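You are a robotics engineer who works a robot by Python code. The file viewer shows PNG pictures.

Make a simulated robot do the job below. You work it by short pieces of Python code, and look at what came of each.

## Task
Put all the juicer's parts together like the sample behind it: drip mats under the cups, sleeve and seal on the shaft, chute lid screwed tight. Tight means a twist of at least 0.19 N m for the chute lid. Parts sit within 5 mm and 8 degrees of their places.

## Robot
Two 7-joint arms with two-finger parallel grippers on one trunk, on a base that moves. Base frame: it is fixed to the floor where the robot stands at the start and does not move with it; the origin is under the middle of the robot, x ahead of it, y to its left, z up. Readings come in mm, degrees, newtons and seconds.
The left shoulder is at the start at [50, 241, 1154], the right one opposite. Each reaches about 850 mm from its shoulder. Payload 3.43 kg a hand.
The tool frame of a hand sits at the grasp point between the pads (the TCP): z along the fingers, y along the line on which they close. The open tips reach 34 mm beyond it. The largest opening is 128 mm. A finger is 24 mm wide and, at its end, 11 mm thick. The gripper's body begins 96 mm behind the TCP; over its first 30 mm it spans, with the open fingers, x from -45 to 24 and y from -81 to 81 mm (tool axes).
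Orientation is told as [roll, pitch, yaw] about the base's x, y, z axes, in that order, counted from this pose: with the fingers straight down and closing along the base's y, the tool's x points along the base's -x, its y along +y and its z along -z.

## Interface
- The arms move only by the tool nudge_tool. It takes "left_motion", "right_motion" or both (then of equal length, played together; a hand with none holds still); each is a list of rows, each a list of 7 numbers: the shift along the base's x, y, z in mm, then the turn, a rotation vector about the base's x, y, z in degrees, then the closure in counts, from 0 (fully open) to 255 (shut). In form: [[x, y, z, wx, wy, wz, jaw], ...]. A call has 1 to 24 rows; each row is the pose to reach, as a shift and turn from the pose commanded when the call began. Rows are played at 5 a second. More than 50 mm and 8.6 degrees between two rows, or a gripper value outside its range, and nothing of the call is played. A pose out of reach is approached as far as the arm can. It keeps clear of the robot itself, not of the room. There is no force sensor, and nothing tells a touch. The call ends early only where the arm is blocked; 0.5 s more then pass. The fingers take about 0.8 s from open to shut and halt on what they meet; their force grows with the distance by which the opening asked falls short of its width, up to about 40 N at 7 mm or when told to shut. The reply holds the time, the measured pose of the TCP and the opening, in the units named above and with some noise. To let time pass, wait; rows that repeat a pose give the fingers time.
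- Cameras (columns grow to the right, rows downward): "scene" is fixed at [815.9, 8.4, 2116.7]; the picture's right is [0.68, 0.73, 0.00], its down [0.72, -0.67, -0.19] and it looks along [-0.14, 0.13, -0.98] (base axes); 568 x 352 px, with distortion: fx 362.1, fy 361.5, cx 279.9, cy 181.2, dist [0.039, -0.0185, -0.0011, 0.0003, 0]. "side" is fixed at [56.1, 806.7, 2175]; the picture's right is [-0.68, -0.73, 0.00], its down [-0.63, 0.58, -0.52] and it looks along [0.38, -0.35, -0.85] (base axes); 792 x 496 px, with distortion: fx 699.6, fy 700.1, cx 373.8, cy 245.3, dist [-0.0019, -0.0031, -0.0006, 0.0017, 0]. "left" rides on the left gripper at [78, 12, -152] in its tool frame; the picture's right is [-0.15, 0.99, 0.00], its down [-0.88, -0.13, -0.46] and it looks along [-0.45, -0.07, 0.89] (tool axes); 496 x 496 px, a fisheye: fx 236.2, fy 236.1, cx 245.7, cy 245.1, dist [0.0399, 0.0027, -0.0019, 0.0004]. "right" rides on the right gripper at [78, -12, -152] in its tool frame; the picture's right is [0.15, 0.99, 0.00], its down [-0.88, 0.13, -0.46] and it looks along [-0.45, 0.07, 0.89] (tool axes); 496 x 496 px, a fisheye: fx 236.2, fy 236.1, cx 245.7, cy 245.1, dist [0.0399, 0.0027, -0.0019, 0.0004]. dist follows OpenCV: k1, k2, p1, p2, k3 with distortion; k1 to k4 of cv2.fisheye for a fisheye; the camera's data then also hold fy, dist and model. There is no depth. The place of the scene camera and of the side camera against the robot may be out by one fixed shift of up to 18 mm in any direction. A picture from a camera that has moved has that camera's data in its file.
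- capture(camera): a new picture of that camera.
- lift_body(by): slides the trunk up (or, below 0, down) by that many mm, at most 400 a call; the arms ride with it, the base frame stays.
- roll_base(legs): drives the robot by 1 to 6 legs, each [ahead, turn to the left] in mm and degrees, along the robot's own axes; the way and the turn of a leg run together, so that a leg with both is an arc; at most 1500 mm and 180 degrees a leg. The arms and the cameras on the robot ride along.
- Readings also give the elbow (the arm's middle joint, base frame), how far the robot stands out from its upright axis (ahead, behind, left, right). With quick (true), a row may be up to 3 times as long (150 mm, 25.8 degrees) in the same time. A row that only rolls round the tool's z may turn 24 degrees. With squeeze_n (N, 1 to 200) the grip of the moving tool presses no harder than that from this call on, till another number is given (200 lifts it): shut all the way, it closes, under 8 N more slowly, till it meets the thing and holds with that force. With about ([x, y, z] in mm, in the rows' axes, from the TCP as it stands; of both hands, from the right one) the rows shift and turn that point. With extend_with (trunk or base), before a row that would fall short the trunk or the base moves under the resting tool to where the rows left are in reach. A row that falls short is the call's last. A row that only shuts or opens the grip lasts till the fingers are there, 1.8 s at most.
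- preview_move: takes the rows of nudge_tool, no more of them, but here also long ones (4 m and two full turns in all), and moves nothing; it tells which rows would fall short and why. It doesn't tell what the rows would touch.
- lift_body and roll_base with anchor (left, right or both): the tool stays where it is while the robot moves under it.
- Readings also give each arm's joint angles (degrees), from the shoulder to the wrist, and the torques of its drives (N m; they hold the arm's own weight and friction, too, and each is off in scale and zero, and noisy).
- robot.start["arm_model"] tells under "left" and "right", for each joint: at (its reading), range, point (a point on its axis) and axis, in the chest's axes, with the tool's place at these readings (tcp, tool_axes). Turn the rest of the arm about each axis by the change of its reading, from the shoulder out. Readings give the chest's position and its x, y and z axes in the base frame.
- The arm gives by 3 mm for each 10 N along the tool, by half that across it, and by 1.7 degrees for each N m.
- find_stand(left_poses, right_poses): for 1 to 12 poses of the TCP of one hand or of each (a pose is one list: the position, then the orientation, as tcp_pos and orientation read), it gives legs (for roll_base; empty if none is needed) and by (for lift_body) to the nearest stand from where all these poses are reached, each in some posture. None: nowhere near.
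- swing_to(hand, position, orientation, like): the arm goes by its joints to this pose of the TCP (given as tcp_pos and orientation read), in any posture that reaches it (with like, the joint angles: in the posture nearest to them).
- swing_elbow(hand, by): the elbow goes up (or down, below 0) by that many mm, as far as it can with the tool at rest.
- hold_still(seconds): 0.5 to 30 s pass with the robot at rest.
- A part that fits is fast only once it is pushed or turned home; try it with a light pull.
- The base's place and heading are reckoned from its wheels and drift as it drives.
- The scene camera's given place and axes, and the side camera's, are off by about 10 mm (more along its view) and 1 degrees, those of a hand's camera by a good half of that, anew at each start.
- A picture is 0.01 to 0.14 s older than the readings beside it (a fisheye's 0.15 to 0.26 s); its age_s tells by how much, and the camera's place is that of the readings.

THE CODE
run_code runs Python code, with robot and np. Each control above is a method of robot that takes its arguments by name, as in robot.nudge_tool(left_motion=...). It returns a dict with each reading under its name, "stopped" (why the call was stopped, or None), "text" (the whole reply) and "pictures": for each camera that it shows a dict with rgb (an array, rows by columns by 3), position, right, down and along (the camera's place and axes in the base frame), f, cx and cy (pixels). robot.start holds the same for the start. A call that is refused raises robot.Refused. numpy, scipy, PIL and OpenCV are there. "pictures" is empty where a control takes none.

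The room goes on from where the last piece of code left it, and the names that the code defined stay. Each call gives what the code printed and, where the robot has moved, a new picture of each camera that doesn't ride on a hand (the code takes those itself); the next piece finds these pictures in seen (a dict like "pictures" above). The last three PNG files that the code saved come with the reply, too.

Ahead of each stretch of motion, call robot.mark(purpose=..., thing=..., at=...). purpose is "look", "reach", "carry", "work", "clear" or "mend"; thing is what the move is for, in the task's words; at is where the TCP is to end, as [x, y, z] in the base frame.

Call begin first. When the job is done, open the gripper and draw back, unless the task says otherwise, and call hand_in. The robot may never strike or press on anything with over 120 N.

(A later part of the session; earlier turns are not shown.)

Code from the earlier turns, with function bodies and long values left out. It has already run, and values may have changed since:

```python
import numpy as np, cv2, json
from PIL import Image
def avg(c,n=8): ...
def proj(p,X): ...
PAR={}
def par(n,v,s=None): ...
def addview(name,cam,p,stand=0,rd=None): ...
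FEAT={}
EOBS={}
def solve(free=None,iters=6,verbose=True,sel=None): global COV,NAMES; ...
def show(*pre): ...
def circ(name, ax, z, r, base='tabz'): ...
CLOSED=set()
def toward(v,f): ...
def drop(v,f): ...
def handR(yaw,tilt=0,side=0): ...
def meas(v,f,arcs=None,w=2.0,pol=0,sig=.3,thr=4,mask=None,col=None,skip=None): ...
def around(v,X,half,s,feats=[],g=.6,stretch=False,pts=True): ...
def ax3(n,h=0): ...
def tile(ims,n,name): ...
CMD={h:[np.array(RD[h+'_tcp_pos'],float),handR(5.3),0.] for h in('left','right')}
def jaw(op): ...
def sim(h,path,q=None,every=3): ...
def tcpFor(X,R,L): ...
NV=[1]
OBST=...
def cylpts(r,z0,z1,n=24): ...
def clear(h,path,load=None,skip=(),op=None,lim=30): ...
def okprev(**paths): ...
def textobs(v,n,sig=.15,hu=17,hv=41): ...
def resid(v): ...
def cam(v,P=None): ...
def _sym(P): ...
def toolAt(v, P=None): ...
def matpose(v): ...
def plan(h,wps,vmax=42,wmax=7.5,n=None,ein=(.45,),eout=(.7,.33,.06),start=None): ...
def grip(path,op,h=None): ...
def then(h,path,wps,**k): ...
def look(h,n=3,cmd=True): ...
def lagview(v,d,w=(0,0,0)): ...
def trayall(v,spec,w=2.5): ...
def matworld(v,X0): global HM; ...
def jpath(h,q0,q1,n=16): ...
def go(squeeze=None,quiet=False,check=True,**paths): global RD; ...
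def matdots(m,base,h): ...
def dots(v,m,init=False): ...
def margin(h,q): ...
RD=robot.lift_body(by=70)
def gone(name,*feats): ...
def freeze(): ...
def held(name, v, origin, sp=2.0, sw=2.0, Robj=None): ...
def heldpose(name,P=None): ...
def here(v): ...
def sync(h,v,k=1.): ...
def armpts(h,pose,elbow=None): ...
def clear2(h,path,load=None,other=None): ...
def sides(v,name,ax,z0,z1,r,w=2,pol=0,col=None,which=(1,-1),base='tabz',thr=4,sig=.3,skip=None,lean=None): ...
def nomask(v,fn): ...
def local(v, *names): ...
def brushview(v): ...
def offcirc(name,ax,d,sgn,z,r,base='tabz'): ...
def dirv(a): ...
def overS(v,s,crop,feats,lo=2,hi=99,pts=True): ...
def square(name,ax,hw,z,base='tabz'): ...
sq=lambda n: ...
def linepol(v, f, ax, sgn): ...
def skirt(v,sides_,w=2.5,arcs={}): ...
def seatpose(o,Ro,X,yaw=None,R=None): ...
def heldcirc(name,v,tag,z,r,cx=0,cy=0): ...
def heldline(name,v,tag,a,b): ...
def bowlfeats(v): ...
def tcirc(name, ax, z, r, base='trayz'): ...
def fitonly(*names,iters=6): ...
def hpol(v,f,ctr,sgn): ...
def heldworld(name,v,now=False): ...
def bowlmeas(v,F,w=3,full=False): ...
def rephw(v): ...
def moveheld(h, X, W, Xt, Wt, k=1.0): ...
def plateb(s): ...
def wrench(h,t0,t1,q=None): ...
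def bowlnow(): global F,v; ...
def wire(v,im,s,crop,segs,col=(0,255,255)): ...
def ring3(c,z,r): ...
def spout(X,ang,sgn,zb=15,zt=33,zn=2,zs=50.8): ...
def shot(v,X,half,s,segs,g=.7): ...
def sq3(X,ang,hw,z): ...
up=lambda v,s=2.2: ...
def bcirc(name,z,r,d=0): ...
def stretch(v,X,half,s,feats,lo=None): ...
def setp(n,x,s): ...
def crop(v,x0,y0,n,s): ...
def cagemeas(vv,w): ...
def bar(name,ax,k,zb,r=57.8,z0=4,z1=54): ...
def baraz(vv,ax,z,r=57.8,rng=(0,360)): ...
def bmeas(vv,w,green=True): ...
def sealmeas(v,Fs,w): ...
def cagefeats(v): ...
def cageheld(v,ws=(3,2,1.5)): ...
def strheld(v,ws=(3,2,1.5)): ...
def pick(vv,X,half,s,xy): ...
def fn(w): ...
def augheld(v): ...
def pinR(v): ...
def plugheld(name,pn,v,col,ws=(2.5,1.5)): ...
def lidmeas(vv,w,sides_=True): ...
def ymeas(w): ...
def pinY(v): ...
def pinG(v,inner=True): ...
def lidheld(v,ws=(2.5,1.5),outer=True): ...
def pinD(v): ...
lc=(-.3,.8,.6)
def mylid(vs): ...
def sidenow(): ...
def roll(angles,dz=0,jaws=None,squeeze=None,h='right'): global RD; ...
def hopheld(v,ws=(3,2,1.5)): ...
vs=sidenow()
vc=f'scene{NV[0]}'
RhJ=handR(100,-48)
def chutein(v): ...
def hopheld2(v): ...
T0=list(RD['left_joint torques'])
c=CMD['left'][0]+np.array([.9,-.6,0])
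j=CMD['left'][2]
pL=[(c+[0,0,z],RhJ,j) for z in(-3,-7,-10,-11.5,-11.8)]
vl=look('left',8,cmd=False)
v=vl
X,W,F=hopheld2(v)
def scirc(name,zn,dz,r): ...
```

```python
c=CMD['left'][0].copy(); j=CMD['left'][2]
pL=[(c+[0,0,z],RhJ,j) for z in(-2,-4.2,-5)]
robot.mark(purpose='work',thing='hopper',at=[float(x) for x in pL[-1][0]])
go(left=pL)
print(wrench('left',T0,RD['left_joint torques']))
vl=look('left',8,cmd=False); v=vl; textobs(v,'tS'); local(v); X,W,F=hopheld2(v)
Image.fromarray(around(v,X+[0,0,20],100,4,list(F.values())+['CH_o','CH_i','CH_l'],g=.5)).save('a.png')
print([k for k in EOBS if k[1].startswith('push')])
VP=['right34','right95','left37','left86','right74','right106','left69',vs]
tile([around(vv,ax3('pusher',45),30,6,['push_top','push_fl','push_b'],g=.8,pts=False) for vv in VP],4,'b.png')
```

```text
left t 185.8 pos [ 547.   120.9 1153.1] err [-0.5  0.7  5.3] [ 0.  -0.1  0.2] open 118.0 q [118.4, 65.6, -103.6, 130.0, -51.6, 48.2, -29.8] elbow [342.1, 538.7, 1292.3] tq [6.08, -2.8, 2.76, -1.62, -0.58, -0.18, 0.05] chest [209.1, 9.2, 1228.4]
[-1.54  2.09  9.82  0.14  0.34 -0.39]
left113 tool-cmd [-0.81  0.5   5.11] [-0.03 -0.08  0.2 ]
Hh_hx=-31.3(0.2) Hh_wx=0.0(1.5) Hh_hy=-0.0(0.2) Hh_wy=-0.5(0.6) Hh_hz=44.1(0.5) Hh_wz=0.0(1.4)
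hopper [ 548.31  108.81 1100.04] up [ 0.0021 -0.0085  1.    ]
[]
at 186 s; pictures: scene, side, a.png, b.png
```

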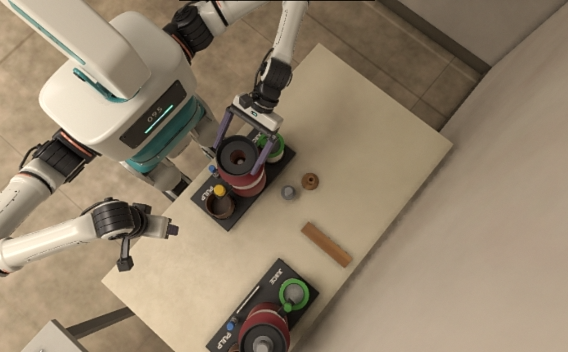

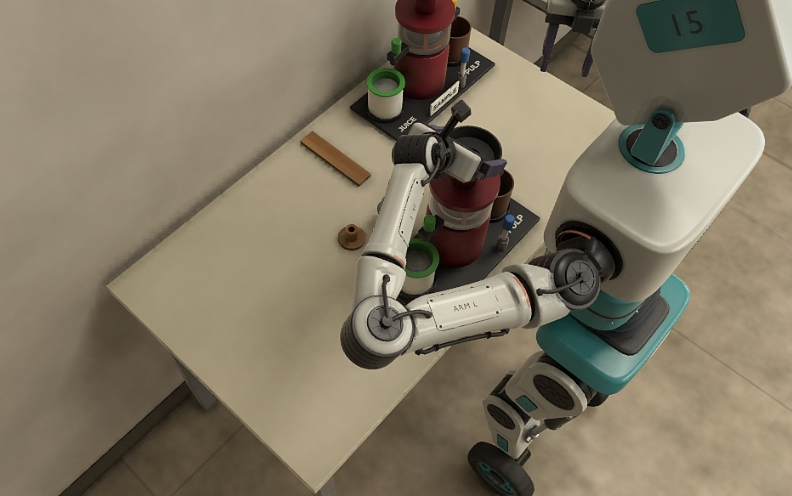

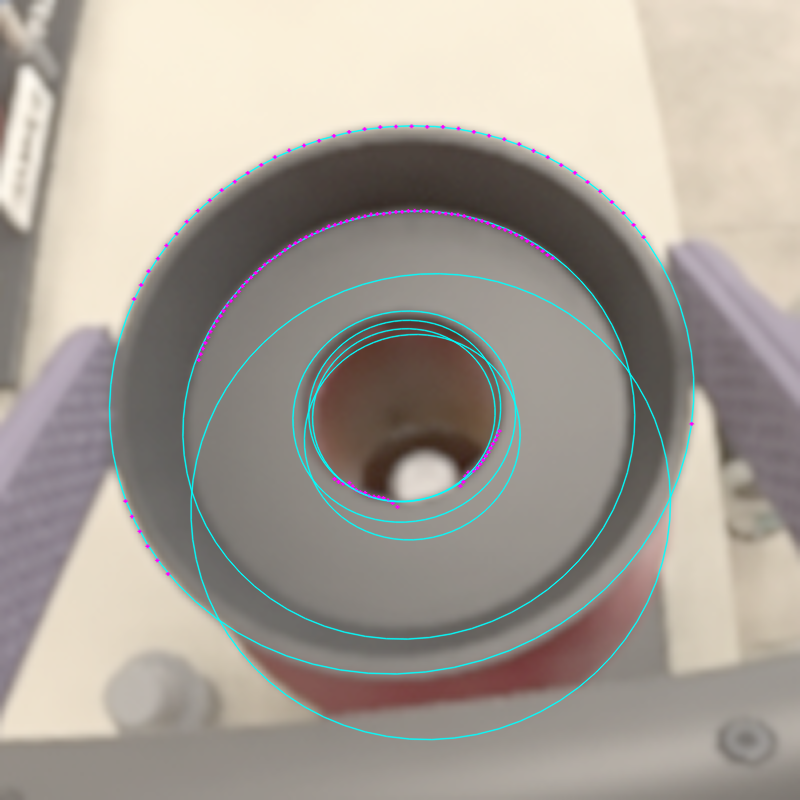

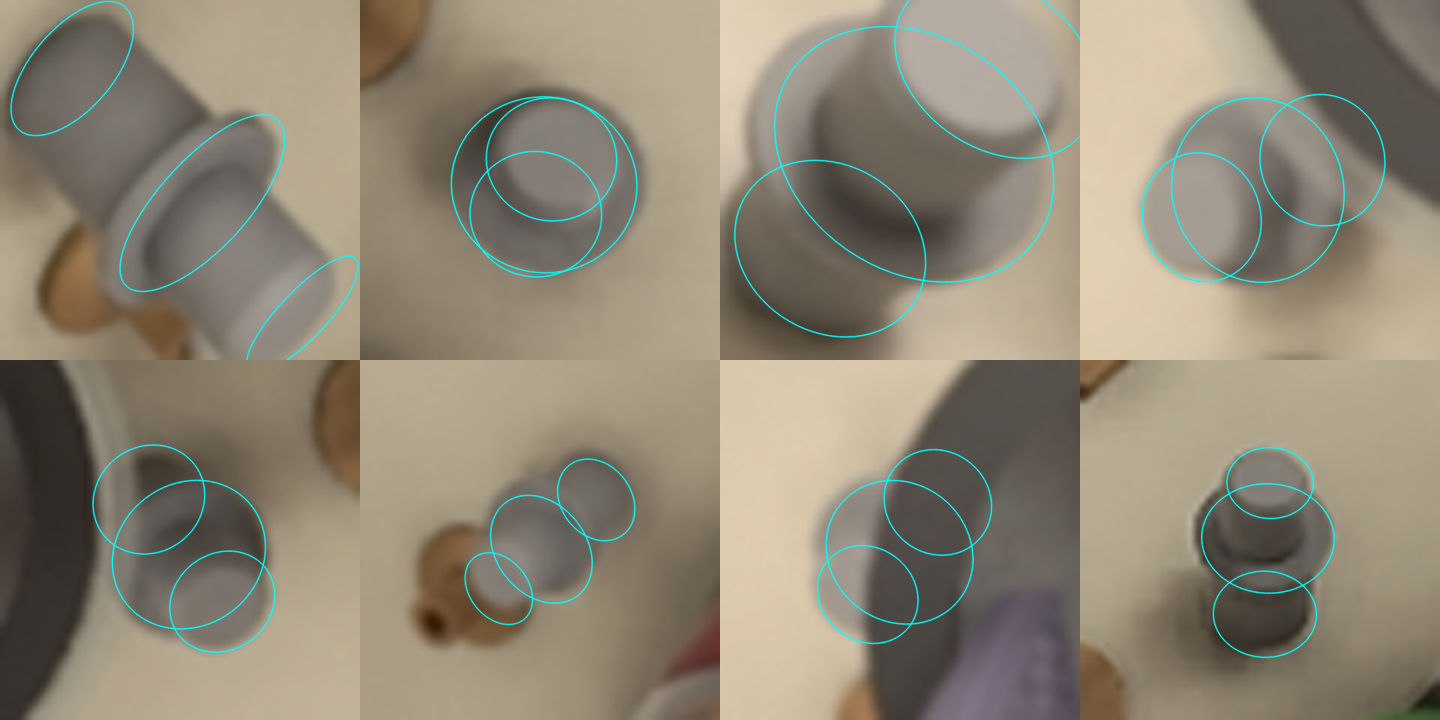

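```python
setp('pusher_x',692.5,4); setp('pusher_y',175,4); setp('push_top_h',85,4); setp('push_top_r',16,1.5); setp('push_fl_h',52,4); setp('push_fl_r',25.5,2); setp('push_b_r',19.5,1.5); par('push_fb_h',48,3)
circ('push_top','pusher','push_top_h','push_top_r'); circ('push_fl','pusher','push_fl_h','push_fl_r'); circ('push_fb','pusher','push_fb_h','push_fl_r'); circ('push_b','pusher','zero','push_b_r'); circ('push_kb','pusher','push_fl_h','push_top_r')
pc=(.9,.3,-.7); PF=['push_top','push_fl','push_fb','push_b','push_kb']
def pushmeas(vv,w):
    meas(vv,'push_top',[(100,260)],w,col=pc,thr=2); meas(vv,'push_fl',[(85,120),(240,275)],w,col=pc,thr=2); meas(vv,'push_b',[(-70,70)],w,col=pc,thr=2)
for w in(3,2,1.5):
    for vv in['right34','left37','right106',vs]:
        pushmeas(vv,w); sides(vv,'push_s','pusher',8,38,'push_b_r',w,col=pc,thr=2); sides(vv,'push_k','pusher',66,82,'push_top_r',w,col=pc,thr=2) if vv in('right34','left37') else None
    meas('right95','push_fl',None,w,col=pc,thr=2); meas('left86','push_top',[(120,240)],w,col=pc,thr=2); meas('right74','push_top',[(120,240)],w,col=pc,thr=2)
    meas('left37','push_kb',[(-50,50)],w,pol=1,thr=1.5)
    fitonly('push','pusher')
show('push')
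tile([around(vv,ax3('pusher',45),36,5,PF,g=.8) for vv in['right34','right95','left37','left86','right74','right106','left113',vs]],4,'b.png')
```

```text
pusher_x=693.4(0.0) pusher_y=175.4(0.1) push_top_h=85.3(0.2) push_top_r=15.3(0.1) push_fl_h=48.5(0.3) push_fl_r=26.6(0.1) push_b_r=19.8(0.1) push_fb_h=48.0
at 186 s; pictures: b.png
```

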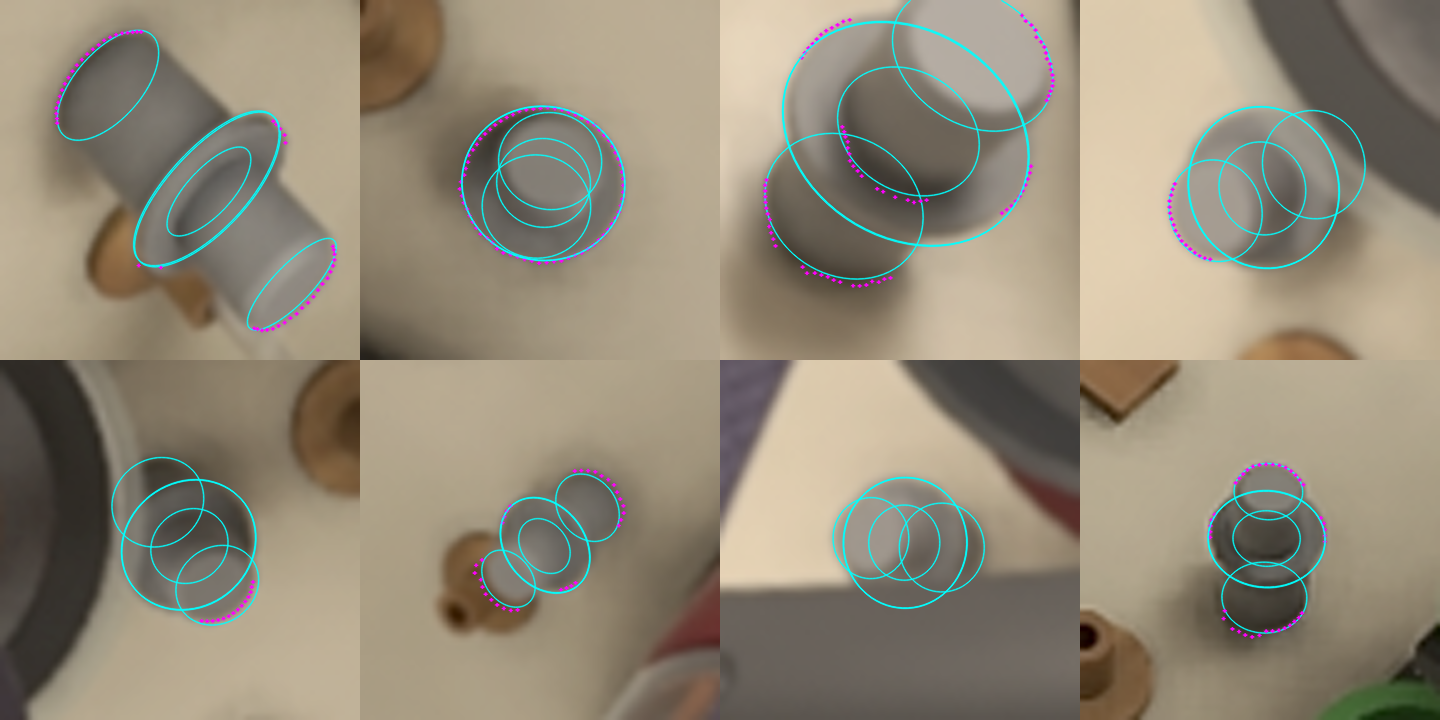

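```python
OBST['hopJ']=('J',311,339,60); OBST['pusher']=('pusher',0,52,27); OBST['knob']=('pusher',52,86,16)
c=CMD['left'][0].copy()
pA=[(c+[0,0,4.3],RhJ,CMD['left'][2])]; pA=grip(pA,128); pA=then('left',pA,[(c+[-3,18,42],RhJ,0)],eout=(.8,))
save=list(CMD['left']); CMD['left']=list(pA[-1])
Rp=RhJ; Pgp=tcpFor(ax3('pusher',76),Rp,[0,0,17]); Pp=Pgp+[-4,22,32]
pL=plan('left',[((605,175,1192),Rp,jaw(105)),((680,210,1070),Rp,jaw(70)),(Pp+[0,4,30],Rp,jaw(54)),(Pp,Rp,jaw(52))],ein=(.7,))
print(len(pA),len(pL)); clear('left',pL+[(Pgp,Rp,jaw(50))],lim=45); sim('left',pL+[(Pgp,Rp,0)],every=4)
CMD['left']=save; clear('left',pA[1:],op=125); okprev(left=pA+pL+[(Pgp,Rp,0)])
```

```text
4 12
clear 13 rows {'finger/hopJ': (3.3, 3.0), 'finger/pusher': (3.7, 12.7), 'finger/knob': (9.0, 12.7), 'body/wcupJ': (18.5, 12.7), 'finger/lidJ': (39.8, 6.0), 'finger/bowl': (43.9, 6.0), 'finger/chuteJ': (44.2, 2.3)}
0 [ 567.  153. 1191.] [119  67 -98 122 -45  58 -35] 0.0 elbow [ 335.  541. 1294.]
4 [ 668.  205. 1114.] [ 99  61 -94 100 -47  61 -55] 0.0 elbow [ 379.  529. 1254.]
8 [687. 214. 963.] [ 77  57 -92  92 -52  52 -70] 0.0 elbow [ 395.  518. 1187.]
12 [691. 188. 889.] [ 67  50 -89  86 -56  47 -74] 0.0 elbow [ 411.  497. 1144.]
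clear 3 rows {'finger/hopJ': (1.3, 1.7)}
at 186 s; pictures: scene, side
```

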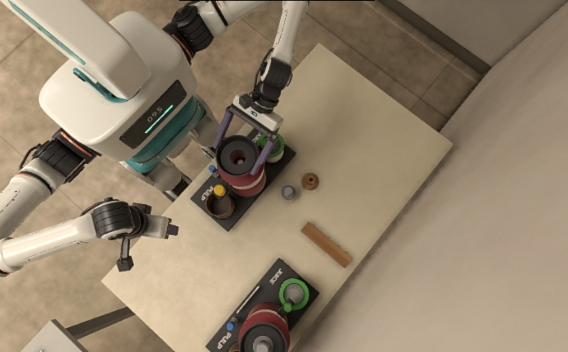

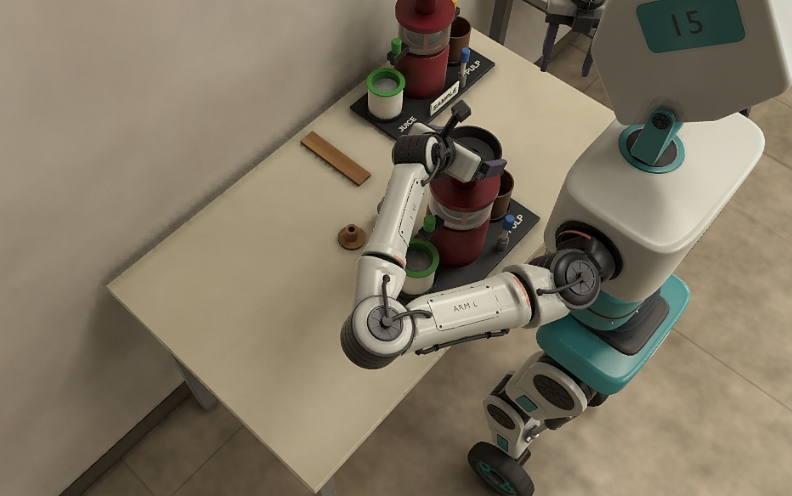

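```python
save=list(CMD['left']); CMD['left']=list(pA[-1])
Rp=handR(88,-48); Pgp=tcpFor(ax3('pusher',77),Rp,[0,0,17]); Pp=Pgp+[0,22,32]
pL=plan('left',[((620,190,1195),handR(97,-48),jaw(100)),((692,222,1075),handR(90,-48),jaw(66)),(Pp+[0,4,30],Rp,jaw(54)),(Pp,Rp,jaw(52))],ein=(.7,))
clear('left',pL+[(Pgp,Rp,jaw(50))],lim=45)
CMD['left']=save; okprev(left=pA+pL+[(Pgp,Rp,0)])
```

```text
clear 13 rows {'finger/pusher': (4.7, 12.7), 'finger/knob': (9.0, 12.7), 'finger/hopJ': (18.5, 0.0), 'body/wcupJ': (45.0, 12.7)}
at 186 s; pictures: scene, side
```

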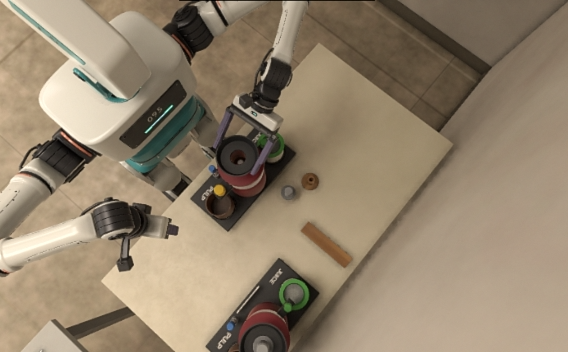

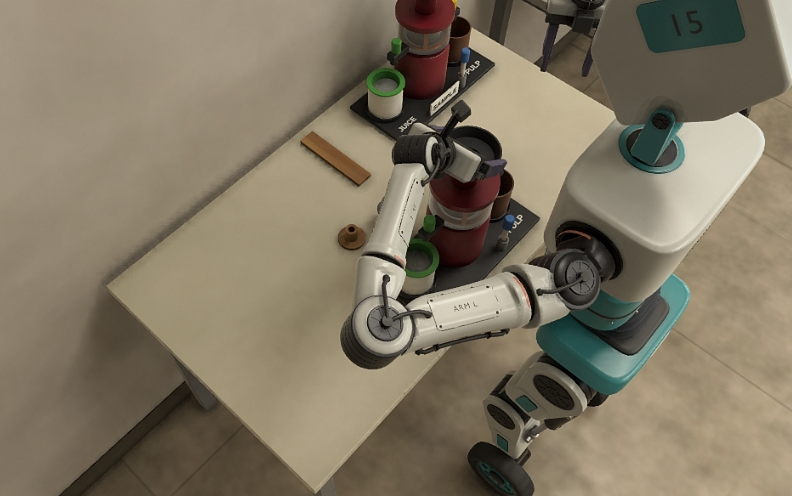

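```python
robot.mark(purpose='clear',thing='hopper',at=[float(x) for x in pA[-1][0]])
go(left=pA)
vh=look('left',6)
robot.mark(purpose='reach',thing='pusher',at=[float(x) for x in Pp])
go(left=pL)
vl=look('left',8); v=vl; Image.fromarray(up(vl)).save('l.png')
tile([stretch(v,ax3('pusher',55),45,7,ff) for ff in([],PF)],2,'b.png')
```

```text
left t 187.5 pos [ 542.3  138.7 1190.1] err [-2.2  0.5  0.3] [-0.  -0.   0.1] open 128.0 q [123.4, 67.8, -101.7, 127.7, -45.6, 54.7, -30.9] elbow [326.0, 542.8, 1300.1] tq [8.25, -2.71, 5.49, -3.12, 0.47, -0.59, -0.07] chest [209.6, 8.9, 1228.4]
left114 tool-cmd [-2.04 -0.61  0.5 ] [-0.02  0.01  0.06]
left t 190.1 pos [696.1 207.7 921.7] err [ 2.3 -2.4 -0.4] [-0.1 -0.1  0.2] open 52.1 q [82.9, 46.7, -106.0, 76.8, -36.9, 58.4, -91.8] elbow [441.8, 487.0, 1194.5] tq [13.94, 0.78, 5.89, 0.03, 0.67, -0.03, 0.02] chest [209.6, 10.1, 1223.4]
left115 tool-cmd [ 1.38 -2.64 -0.23] [-0.06 -0.02  0.08]
at 190 s; pictures: scene, side, l.png, b.png
```

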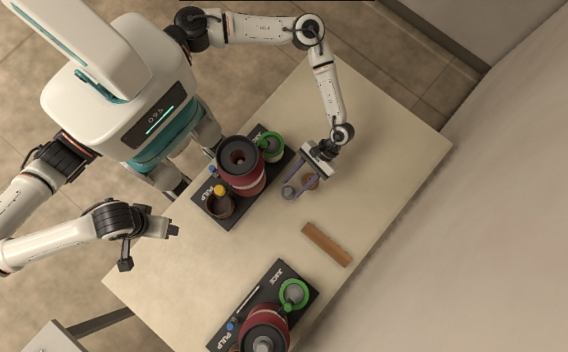

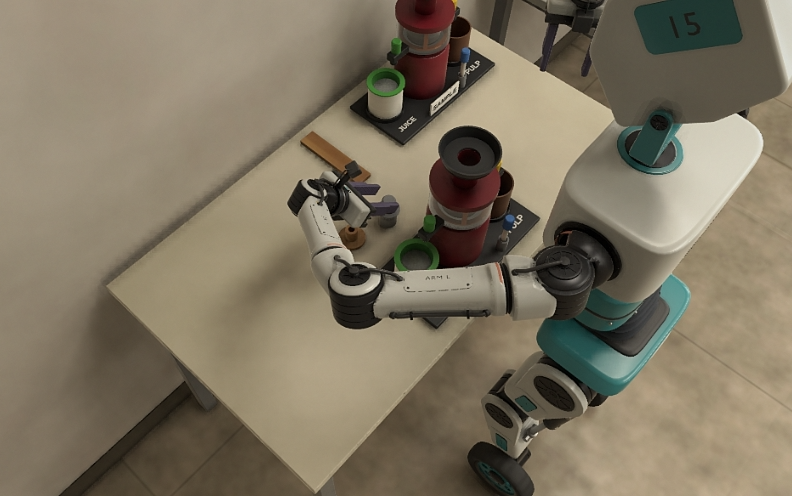

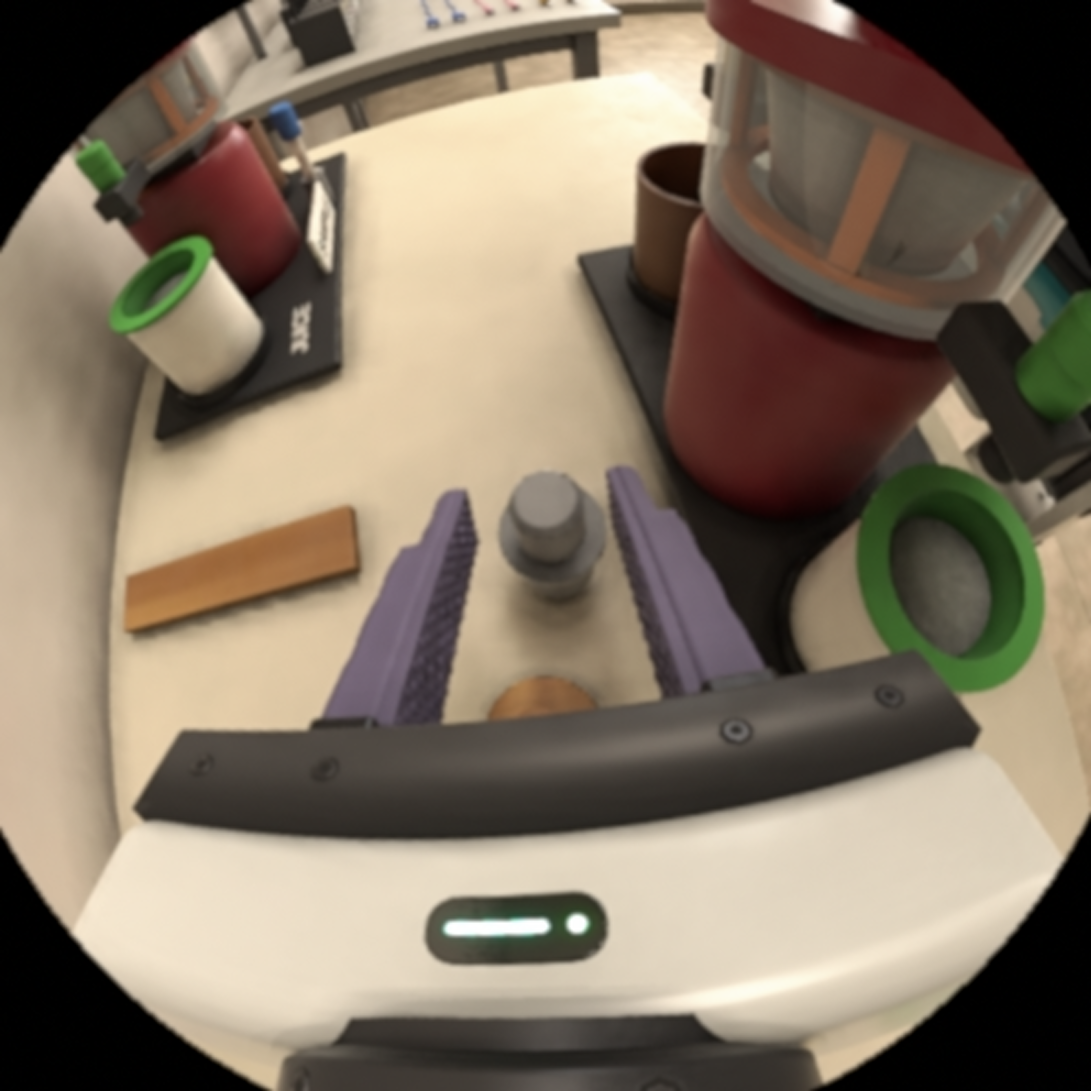

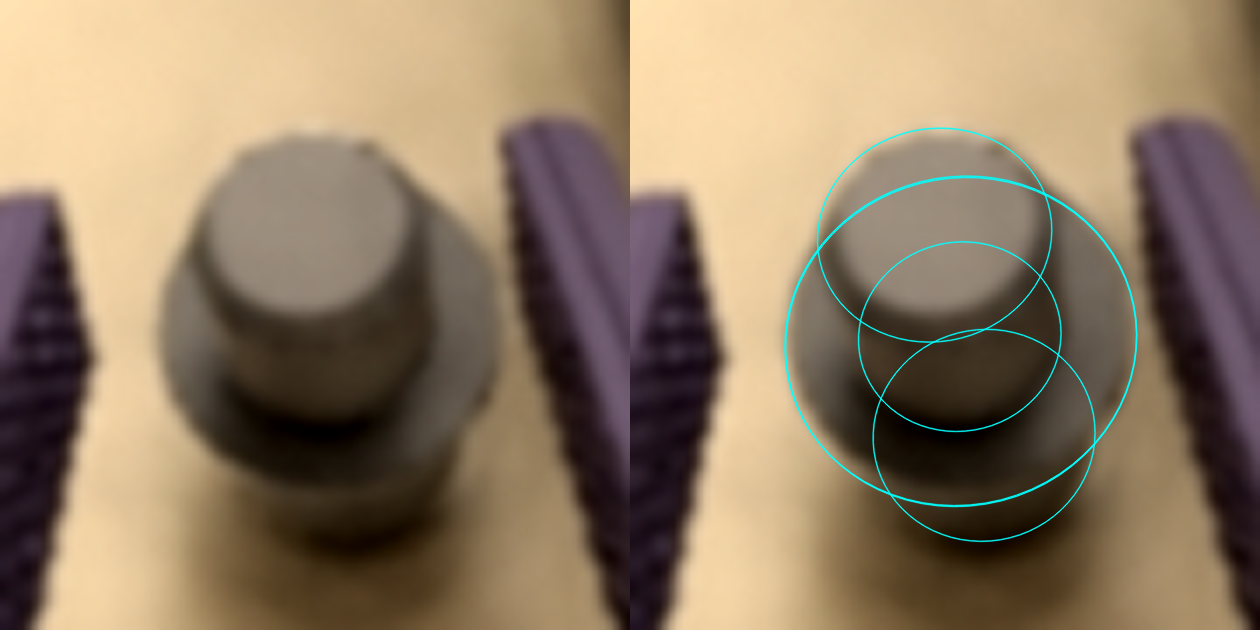

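```python
lagview(v,[0,0,1.5]); textobs(v,'tS') if False else None; trayall(v,{'f':[(.4,.95)]}); setp('push_fl_h',52,2); PAR['push_fl_r']=25.6
for k in list(EOBS):
    if k[1]=='push_fl': drop(*k)
for w in(2.5,1.5):
    meas(v,'push_top',[(125,235)],w,col=pc,thr=2); meas(v,'push_fl',[(60,120),(240,300)],w,col=pc,thr=2); meas(v,'push_fb',[(-35,35)],w,pol=1,thr=1.5)
    meas('right95','push_fl',None,w,col=pc,thr=2); meas('right34','push_fl',[(100,120),(240,260)],w,col=pc,thr=2)
    solve(free=lambda n:n.startswith(('push',v+'_')),sel=lambda a,f:a==v or f.startswith('push'),verbose=False)
show('push'); off=here(v)[0]-CMD['left'][0]; print(off)
Pgp=tcpFor(ax3('pusher',77.5),Rp,[0,-.3,17])-off*np.array([.5,.5,0])
pL=plan('left',[(Pgp,Rp,jaw(46))],eout=(.6,.25,.05))
robot.mark(purpose='reach',thing='pusher',at=[float(x) for x in Pgp])
go(left=pL)
vl=look('left',8); v=vl; lagview(v,[0,1,1.5])
for w in(2.5,1.5): meas(v,'push_top',[(125,235)],w,col=pc,thr=2); meas(v,'push_fb',[(-35,35)],w,pol=1,thr=1.5); local(v)
pl,Rl_=here(v); print(Rl_.T@(ax3('pusher',77.5)-pl),RD['left_tcp_pos'])
tile([stretch(v,ax3('pusher',55),45,7,ff) for ff in([],PF)],2,'b.png')
```

```text
pusher_x=693.3(0.0) pusher_y=175.6(0.1) push_top_h=85.1(0.2) push_top_r=15.3(0.1) push_fl_h=49.3(0.3) push_fl_r=26.3(0.1) push_b_r=19.8(0.1) push_fb_h=56.8(0.7)
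[ 1.77133133 -2.30575157  0.16090319]
left t 191.3 pos [691.8 187.4 891.3] err [-0.7 -2.   0.7] [-0.1  0.  -0. ] open 46.3 q [79.2, 44.1, -105.9, 76.1, -37.6, 54.7, -92.6] elbow [450.3, 474.1, 1174.9] tq [14.25, 1.3, 6.05, 0.23, 0.73, 0.06, -0.03] chest [209.6, 10.1, 1223.4]
left116 tool-cmd [-0.42 -2.    1.23] [-0.02  0.02  0.  ]
[-0.82298218 -1.49092561 17.32365203] [691.8, 187.4, 891.3]
at 191 s; pictures: scene, side, b.png
```

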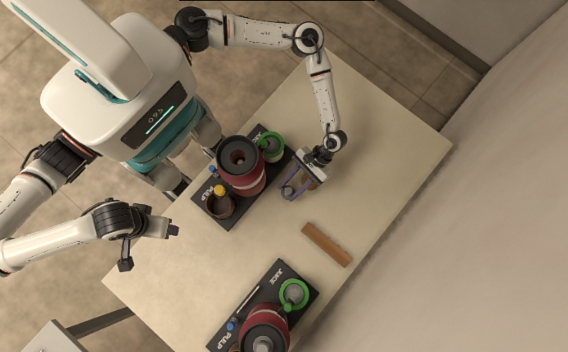

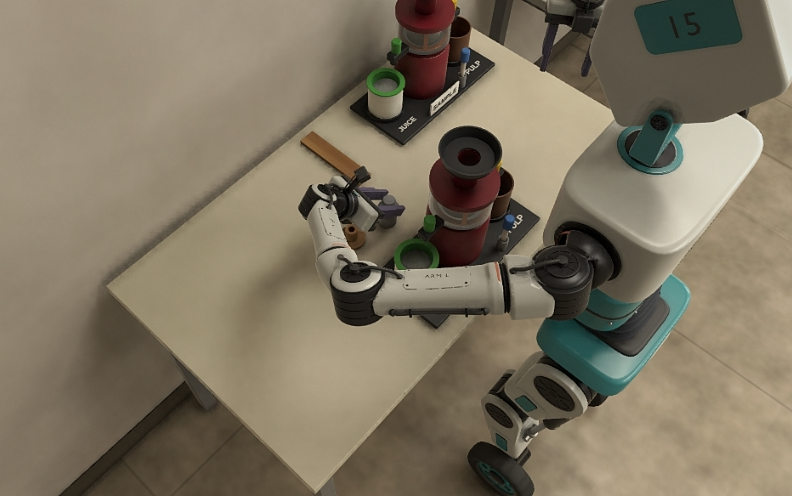

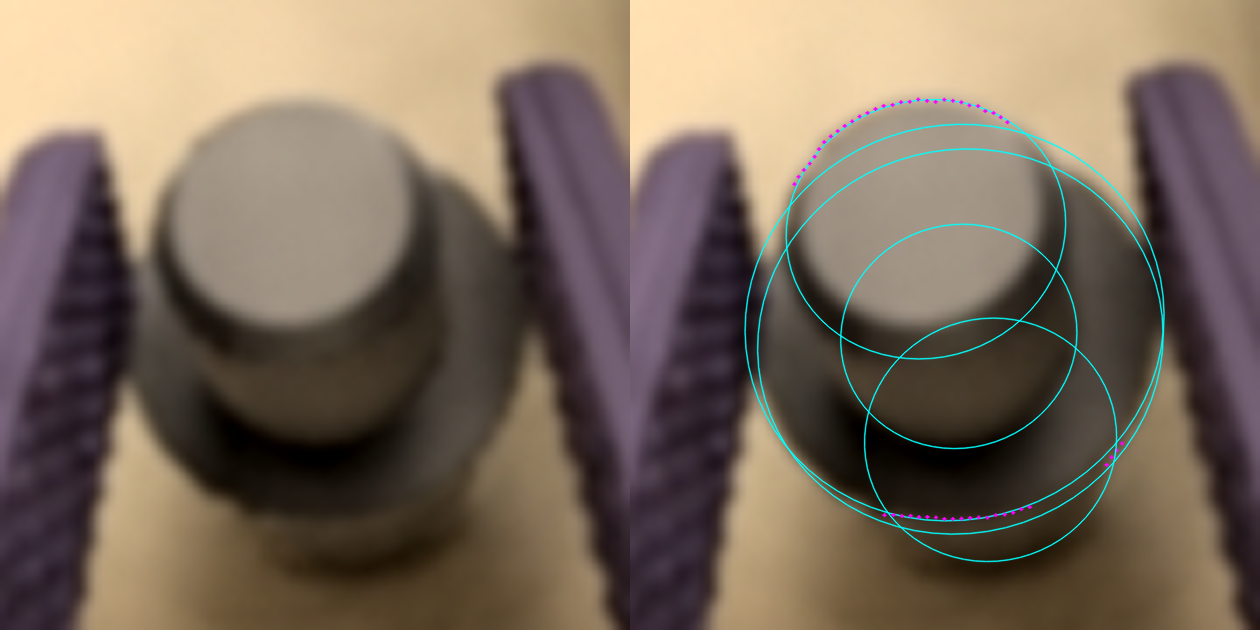

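```python
pg=CMD['left'][0]+Rp@np.array([0,-1.0,0]); pL=[(pg,Rp,jaw(40)),(pg,Rp,jaw(23))]
robot.mark(purpose='reach',thing='pusher',at=[float(x) for x in pg])
go(left=pL)
vl=look('left',8); v=vl
setp('push_fl_h',52,.5); setp('push_fl_r',25.7,.3); setp('push_fb_h',48.5,.5); par('push_k_r',13.2,1)
pl,Rl_=toolAt(v); held('Hp',v,Rl_.T@(ax3('pusher')-pl),1.5,.4,Rl_.T)
def pushheld(v,ws=(2.5,1.5)):
    F={k:heldcirc('Hp',v,k,*a) for k,a in dict(t=('push_top_h','push_top_r'),fl=('push_fl_h','push_fl_r'),fb=('push_fb_h','push_fl_r'),b=(0,'push_b_r'),kb=('push_fl_h','push_top_r')).items()}
    for k in list(EOBS):
        if k[1].startswith('Hp.'): drop(*k)
    def fn():
        for w in ws: meas(v,F['t'],[(135,225)],w,pol=0,thr=2); meas(v,F['kb'],[(-50,50)],w,pol=-1,thr=1.5); fitonly('Hp')
    nomask(v,fn); show('Hp'); X,W=heldworld('Hp',v,True); print('pusher',X.round(2),'up',W[:,2].round(4)); return X,W,F
X,W,F=pushheld(v); Hp=heldpose('Hp')[0]
tile([stretch(v,ax3('pusher',55),45,7,ff) for ff in([],list(F.values()))],2,'b.png')
# the seated hopper, from the picture taken on letting go and from the fixed cameras
par('HJ_x',548.5,1.5); par('HJ_y',109,1.5); par('HJ_b_h',298.3,1.5)
def hjc(name,dz,r):
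    FEAT[name]=lambda P,t:np.c_[P['HJ_x']+P[r]*np.cos(np.atleast_1d(t)),P['HJ_y']+P[r]*np.sin(np.atleast_1d(t)),np.full(len(np.atleast_1d(t)),P['tabz']+P['HJ_b_h']+P[dz])]; CLOSED.add(name)
hjc('HJ_t','hop_t_h','hop_t_r'); hjc('HJ_fi','hop_f_h','hop_fi_r'); hjc('HJ_ht','hop_f_h','hop_h_r')
vs=sidenow(); NV[0]+=1; vc=f'scene{NV[0]}'; addview(vc,'scene',avg('scene',8),1,RD)
for w in(2,1.5):
    meas(vs,'HJ_t',[(90,250)],w,pol=1); meas(vs,'HJ_t',[(100,240)],w,pol=1); meas(vc,'HJ_t',[(120,240)],w,pol=1); fitonly('HJ')
show('HJ'); tile([around(vv,[548,109,1120],40,8,['HJ_t','HJ_fi','HJ_ht'],g=.5) for vv in(vs,vc)],2,'a.png')
gone('pusher'); gone('knob')
PpJ=tcpFor([548.6,109.1,1127],Rp,Hp); cl=CMD['left'][0]
pL=plan('left',[(cl+[2,2,70],Rp),((685,185,1140),Rp),((620,150,1248),Rp),(PpJ+[4,2,28],Rp),(PpJ,Rp)],eout=(.7,.4,.15,.03))
ldp=Hp+np.vstack([cylpts(20,0,48),cylpts(27,46,53)])@heldpose('Hp')[1].T
print(len(pL)); clear('left',pL,ldp,op=30); clear2('left',pL,ldp)
```

```text
left t 192.9 pos [694.7 188.3 892.2] err [ 1.2 -1.   1.6] [-0.1  0.   0.1] open 30.4 q [79.1, 43.9, -105.8, 75.8, -37.5, 54.8, -92.7] elbow [447.8, 477.4, 1174.3] tq [13.44, 0.49, 6.1, -0.08, 0.72, 0.14, -0.02] chest [209.6, 10.1, 1223.4]
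left117 tool-cmd [ 0.27 -1.38  1.23] [-0.04  0.03  0.05]
Hp_hx=-58.1(0.6) Hp_wx=-0.2(0.4) Hp_hy=-0.3(0.4) Hp_wy=-0.0(0.4) Hp_hz=69.5(0.5) Hp_wz=-0.2(0.4)
pusher [693.59 175.13 802.16] up [ 4.1e-03 -4.0e-04  1.0e+00]
HJ_x=550.0(0.3) HJ_y=108.2(0.3) HJ_b_h=295.7(0.4)
15
clear 15 rows {'load/hopJ': (-13.8, 14.7), 'load/table': (5.3, 0.0), 'load/chuteJ': (13.2, 14.7)}
hands apart (183, 11)
at 193 s; pictures: scene, side, b.png, a.png
```

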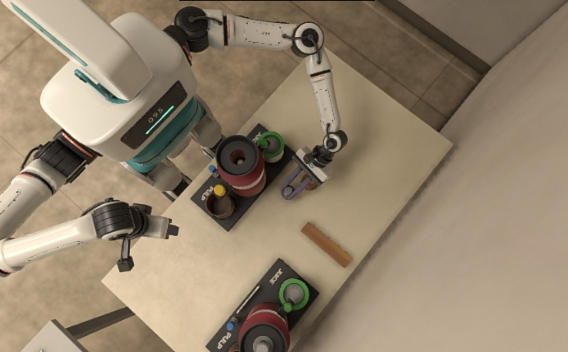

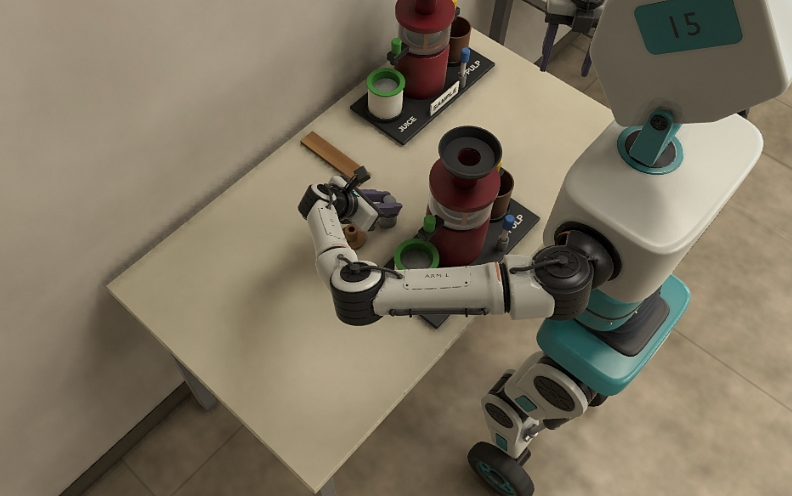

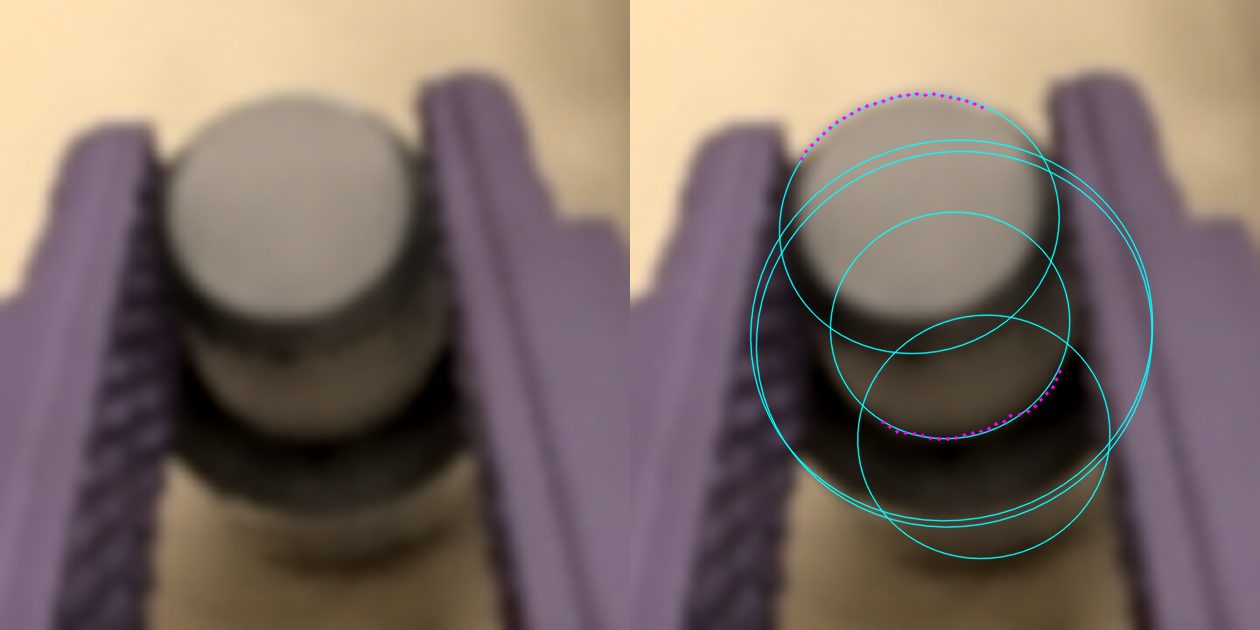

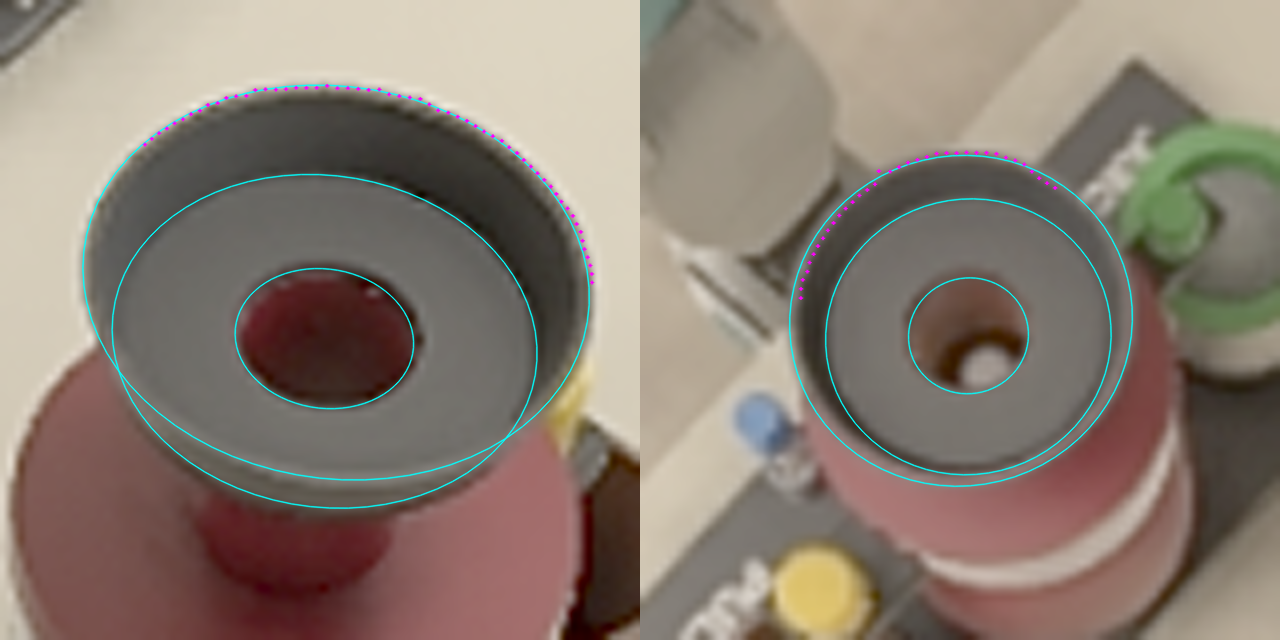

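```python
Xs=np.array([p+R@Hp for p,R,j in pL]); print(np.c_[np.hypot(Xs[:,0]-548.6,Xs[:,1]-109),Xs[:,2]].round()[5:])
ok=all(z>1152 or r>105 or r<25 for r,z in zip(np.hypot(Xs[:,0]-548.6,Xs[:,1]-109),Xs[:,2])); print(ok)
if ok:
    robot.mark(purpose='carry',thing='pusher',at=[float(x) for x in PpJ])
    go(left=pL)
    vl=look('left',8); v=vl; Image.fromarray(up(vl)).save('l.png')
    X,W,F=pushheld(v,ws=())
    Image.fromarray(np.hstack([around(v,X,75,4.7,ff,g=.55) for ff in([],list(F.values())+['HJ_t','HJ_fi','HJ_ht'])])).save('a.png')
```

```text
[[ 153. 1028.]
 [ 146. 1069.]
 [ 130. 1107.]
 [ 107. 1141.]
 [  71. 1158.]
 [  29. 1157.]
 [   3. 1151.]
 [   0. 1134.]
 [   0. 1128.]
 [   0. 1127.]]
True
left t 196.2 pos [ 548.6  123.3 1216.6] err [-0.1  1.5 -0. ] [-0.1  0.   0.1] open 30.3 q [122.5, 59.4, -99.1, 117.0, -34.8, 62.6, -44.2] elbow [361.8, 523.2, 1317.7] tq [8.99, -2.29, 5.95, -2.76, 0.53, -0.6, -0.07] chest [209.6, 9.1, 1226.5]
left120 tool-cmd [-0.86  1.13  0.12] [-0.05  0.04  0.04]
Hp_hx=-58.1 Hp_wx=-0.2 Hp_hy=-0.3 Hp_wy=-0.0 Hp_hz=69.5 Hp_wz=-0.2
pusher [ 547.69  110.16 1127.13] up [ 4.2e-03 -4.0e-04  1.0e+00]
at 196 s; pictures: scene, side, l.png, a.png
```

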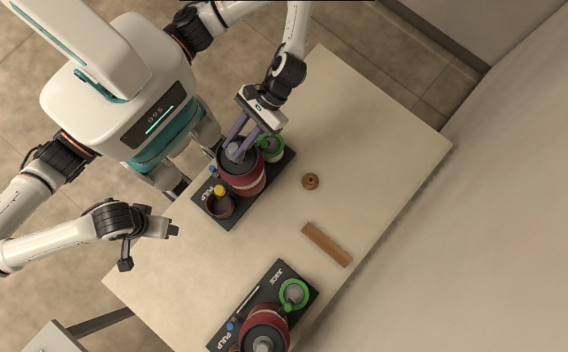

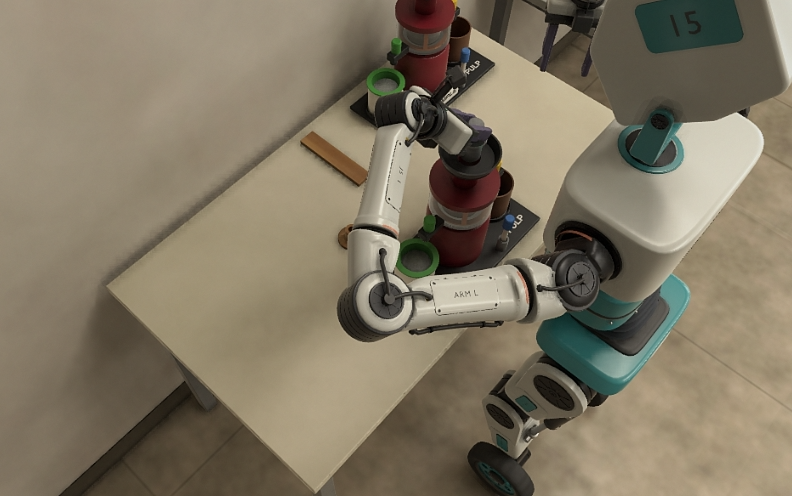

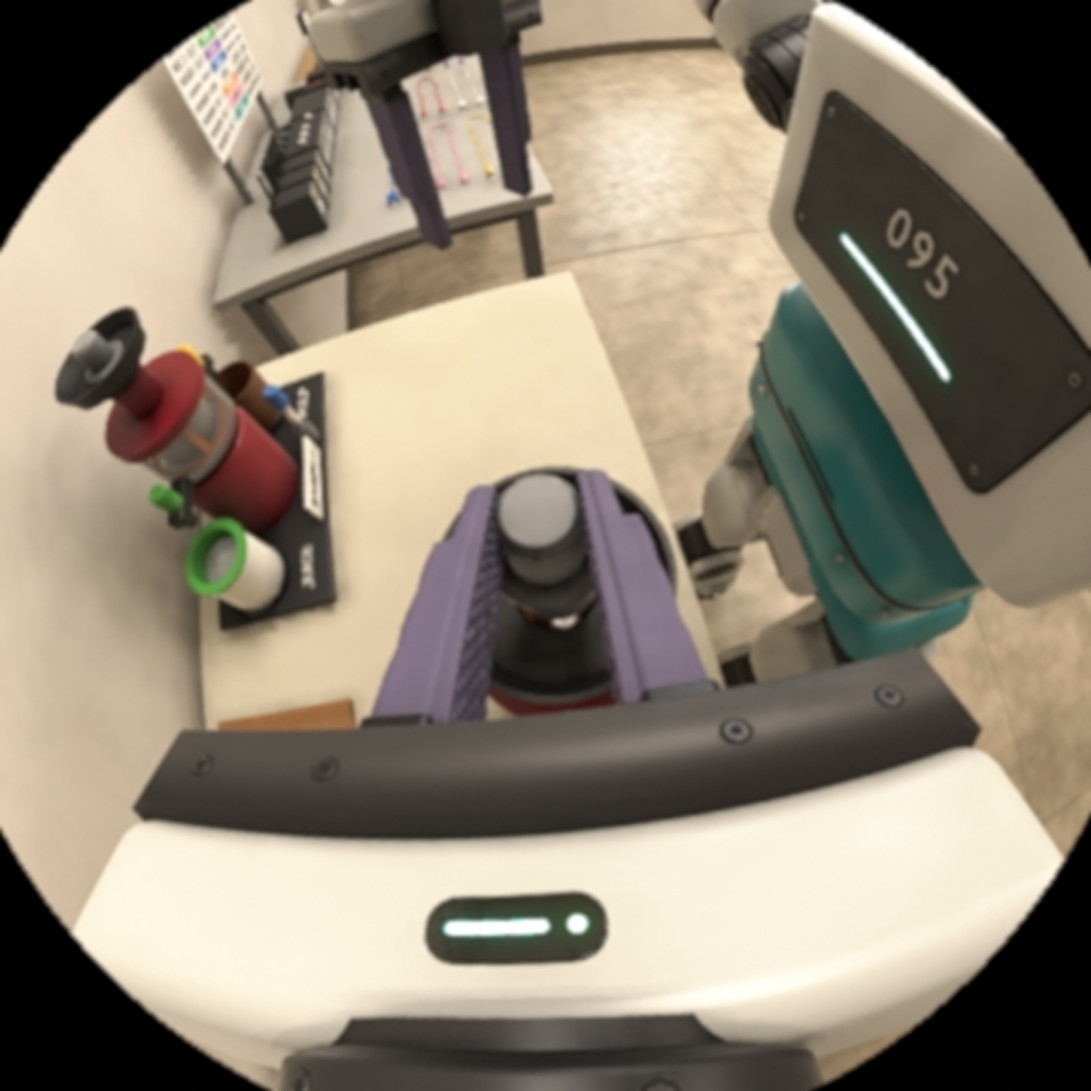

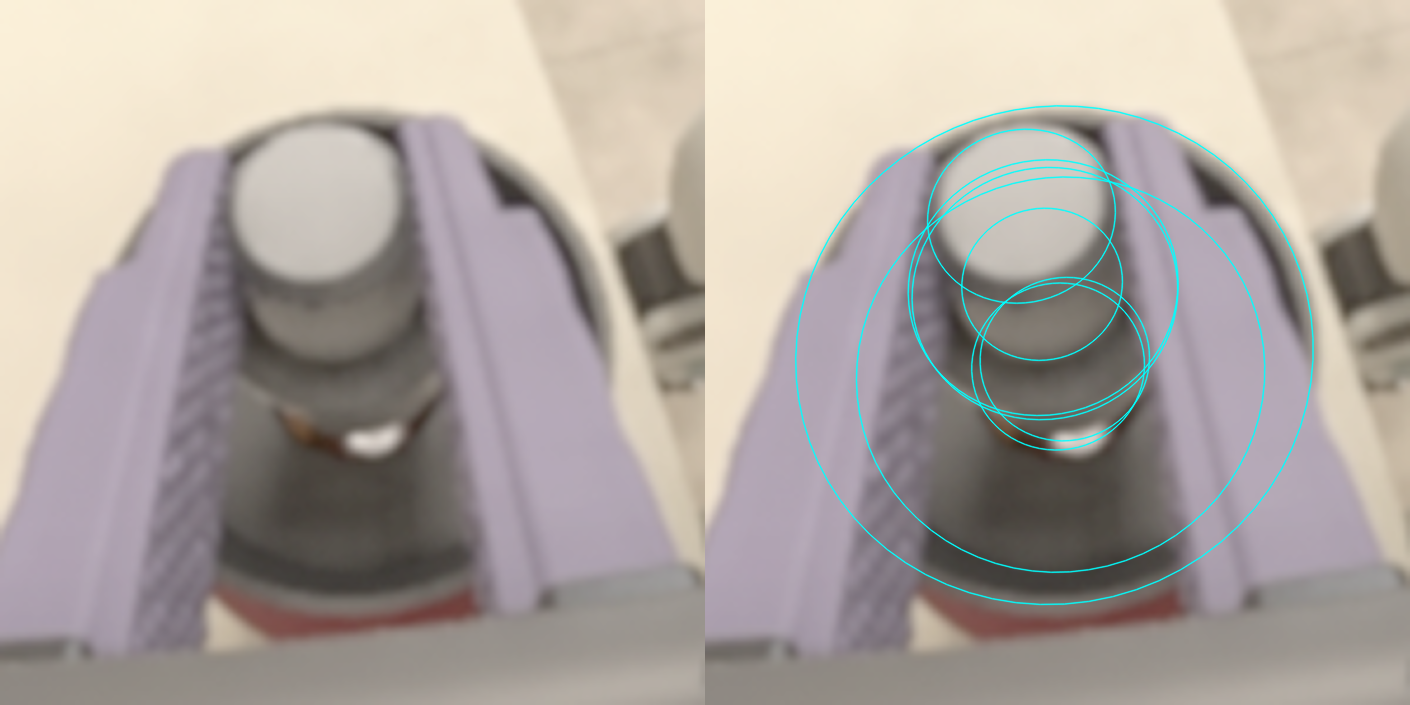

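```python
for k in list(EOBS):
    if k[1].startswith('HJ'): drop(*k)
setp('HJ_x',548.4,1); setp('HJ_y',108.9,1); setp('HJ_b_h',298.3,.6)
def hjmeas(v,w):
    def fn():
        meas(v,'HJ_t',[(-25,25),(100,135),(160,195),(228,236)] ,w,pol=1,thr=3)
    nomask(v,fn)
a0=np.degrees(toward(v,'HJ_t')); print(a0,[ (d,proj(cam(v),FEAT['HJ_t'](PAR,np.radians(a0+d)))[0].round()) for d in range(0,360,30)])
textobs(v,'tS'); textobs(vh,'tS')
for w in(2.5,1.5):
    meas('left113','HJ_t',[(60,300)],w,pol=1); meas('left113','HJ_fi',[(120,240)],w,pol=-1,thr=2,sig=.6); meas(vh,'HJ_t',[(60,300)],w,pol=1); meas(vh,'HJ_fi',[(120,240)],w,pol=-1,thr=2,sig=.6)
    nomask(v,lambda:meas(v,'HJ_t',[(-20,20),(95,135),(172,195)],w,col=(1,.3,.3),thr=3))
    solve(free=lambda n:n.startswith(('HJ_',v+'_',vh+'_')),sel=lambda a,f:(a in(v,vh) and not f.startswith('Hp')) or f.startswith('HJ_'),verbose=False)
show('HJ'); resid(v); show(v); X,W,F=pushheld(v,ws=())
Image.fromarray(around(v,X,75,6,list(F.values())+['HJ_t','HJ_fi','HJ_ht'],g=.55)).save('a.png')
Image.fromarray(around(vh,[548,109,1130],90,4,['HJ_t','HJ_fi','HJ_ht','CH_i'],g=.55)).save('b.png')
```

```text
97.35091948099976 [(0, array([267., 315.])), (30, array([294., 299.])), (60, array([307., 272.])), (90, array([305., 244.])), (120, array([288., 222.])), (150, array([264., 211.])), (180, array([237., 213.])), (210, array([214., 226.])), (240, array([199., 249.])), (270, array([198., 276.])), (300, array([211., 301.])), (330, array([236., 316.]))]
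HJ_x=548.7(0.1) HJ_y=108.0(0.2) HJ_b_h=297.2(0.3)
tS [ 0.03 -0.5 ]; HJ_t 78 0.78 0.49; 
left120_dx=-0.8(0.3) left120_wx=-0.1(0.0) left120_dy=0.6(0.3) left120_wy=0.1(0.0) left120_dz=1.2(0.3) left120_wz=-0.1(0.1)
Hp_hx=-58.1 Hp_wx=-0.2 Hp_hy=-0.3 Hp_wy=-0.0 Hp_hz=69.5 Hp_wz=-0.2
pusher [ 546.42  110.49 1128.35] up [5.9e-03 6.0e-04 1.0e+00]
at 196 s; pictures: a.png, b.png
```

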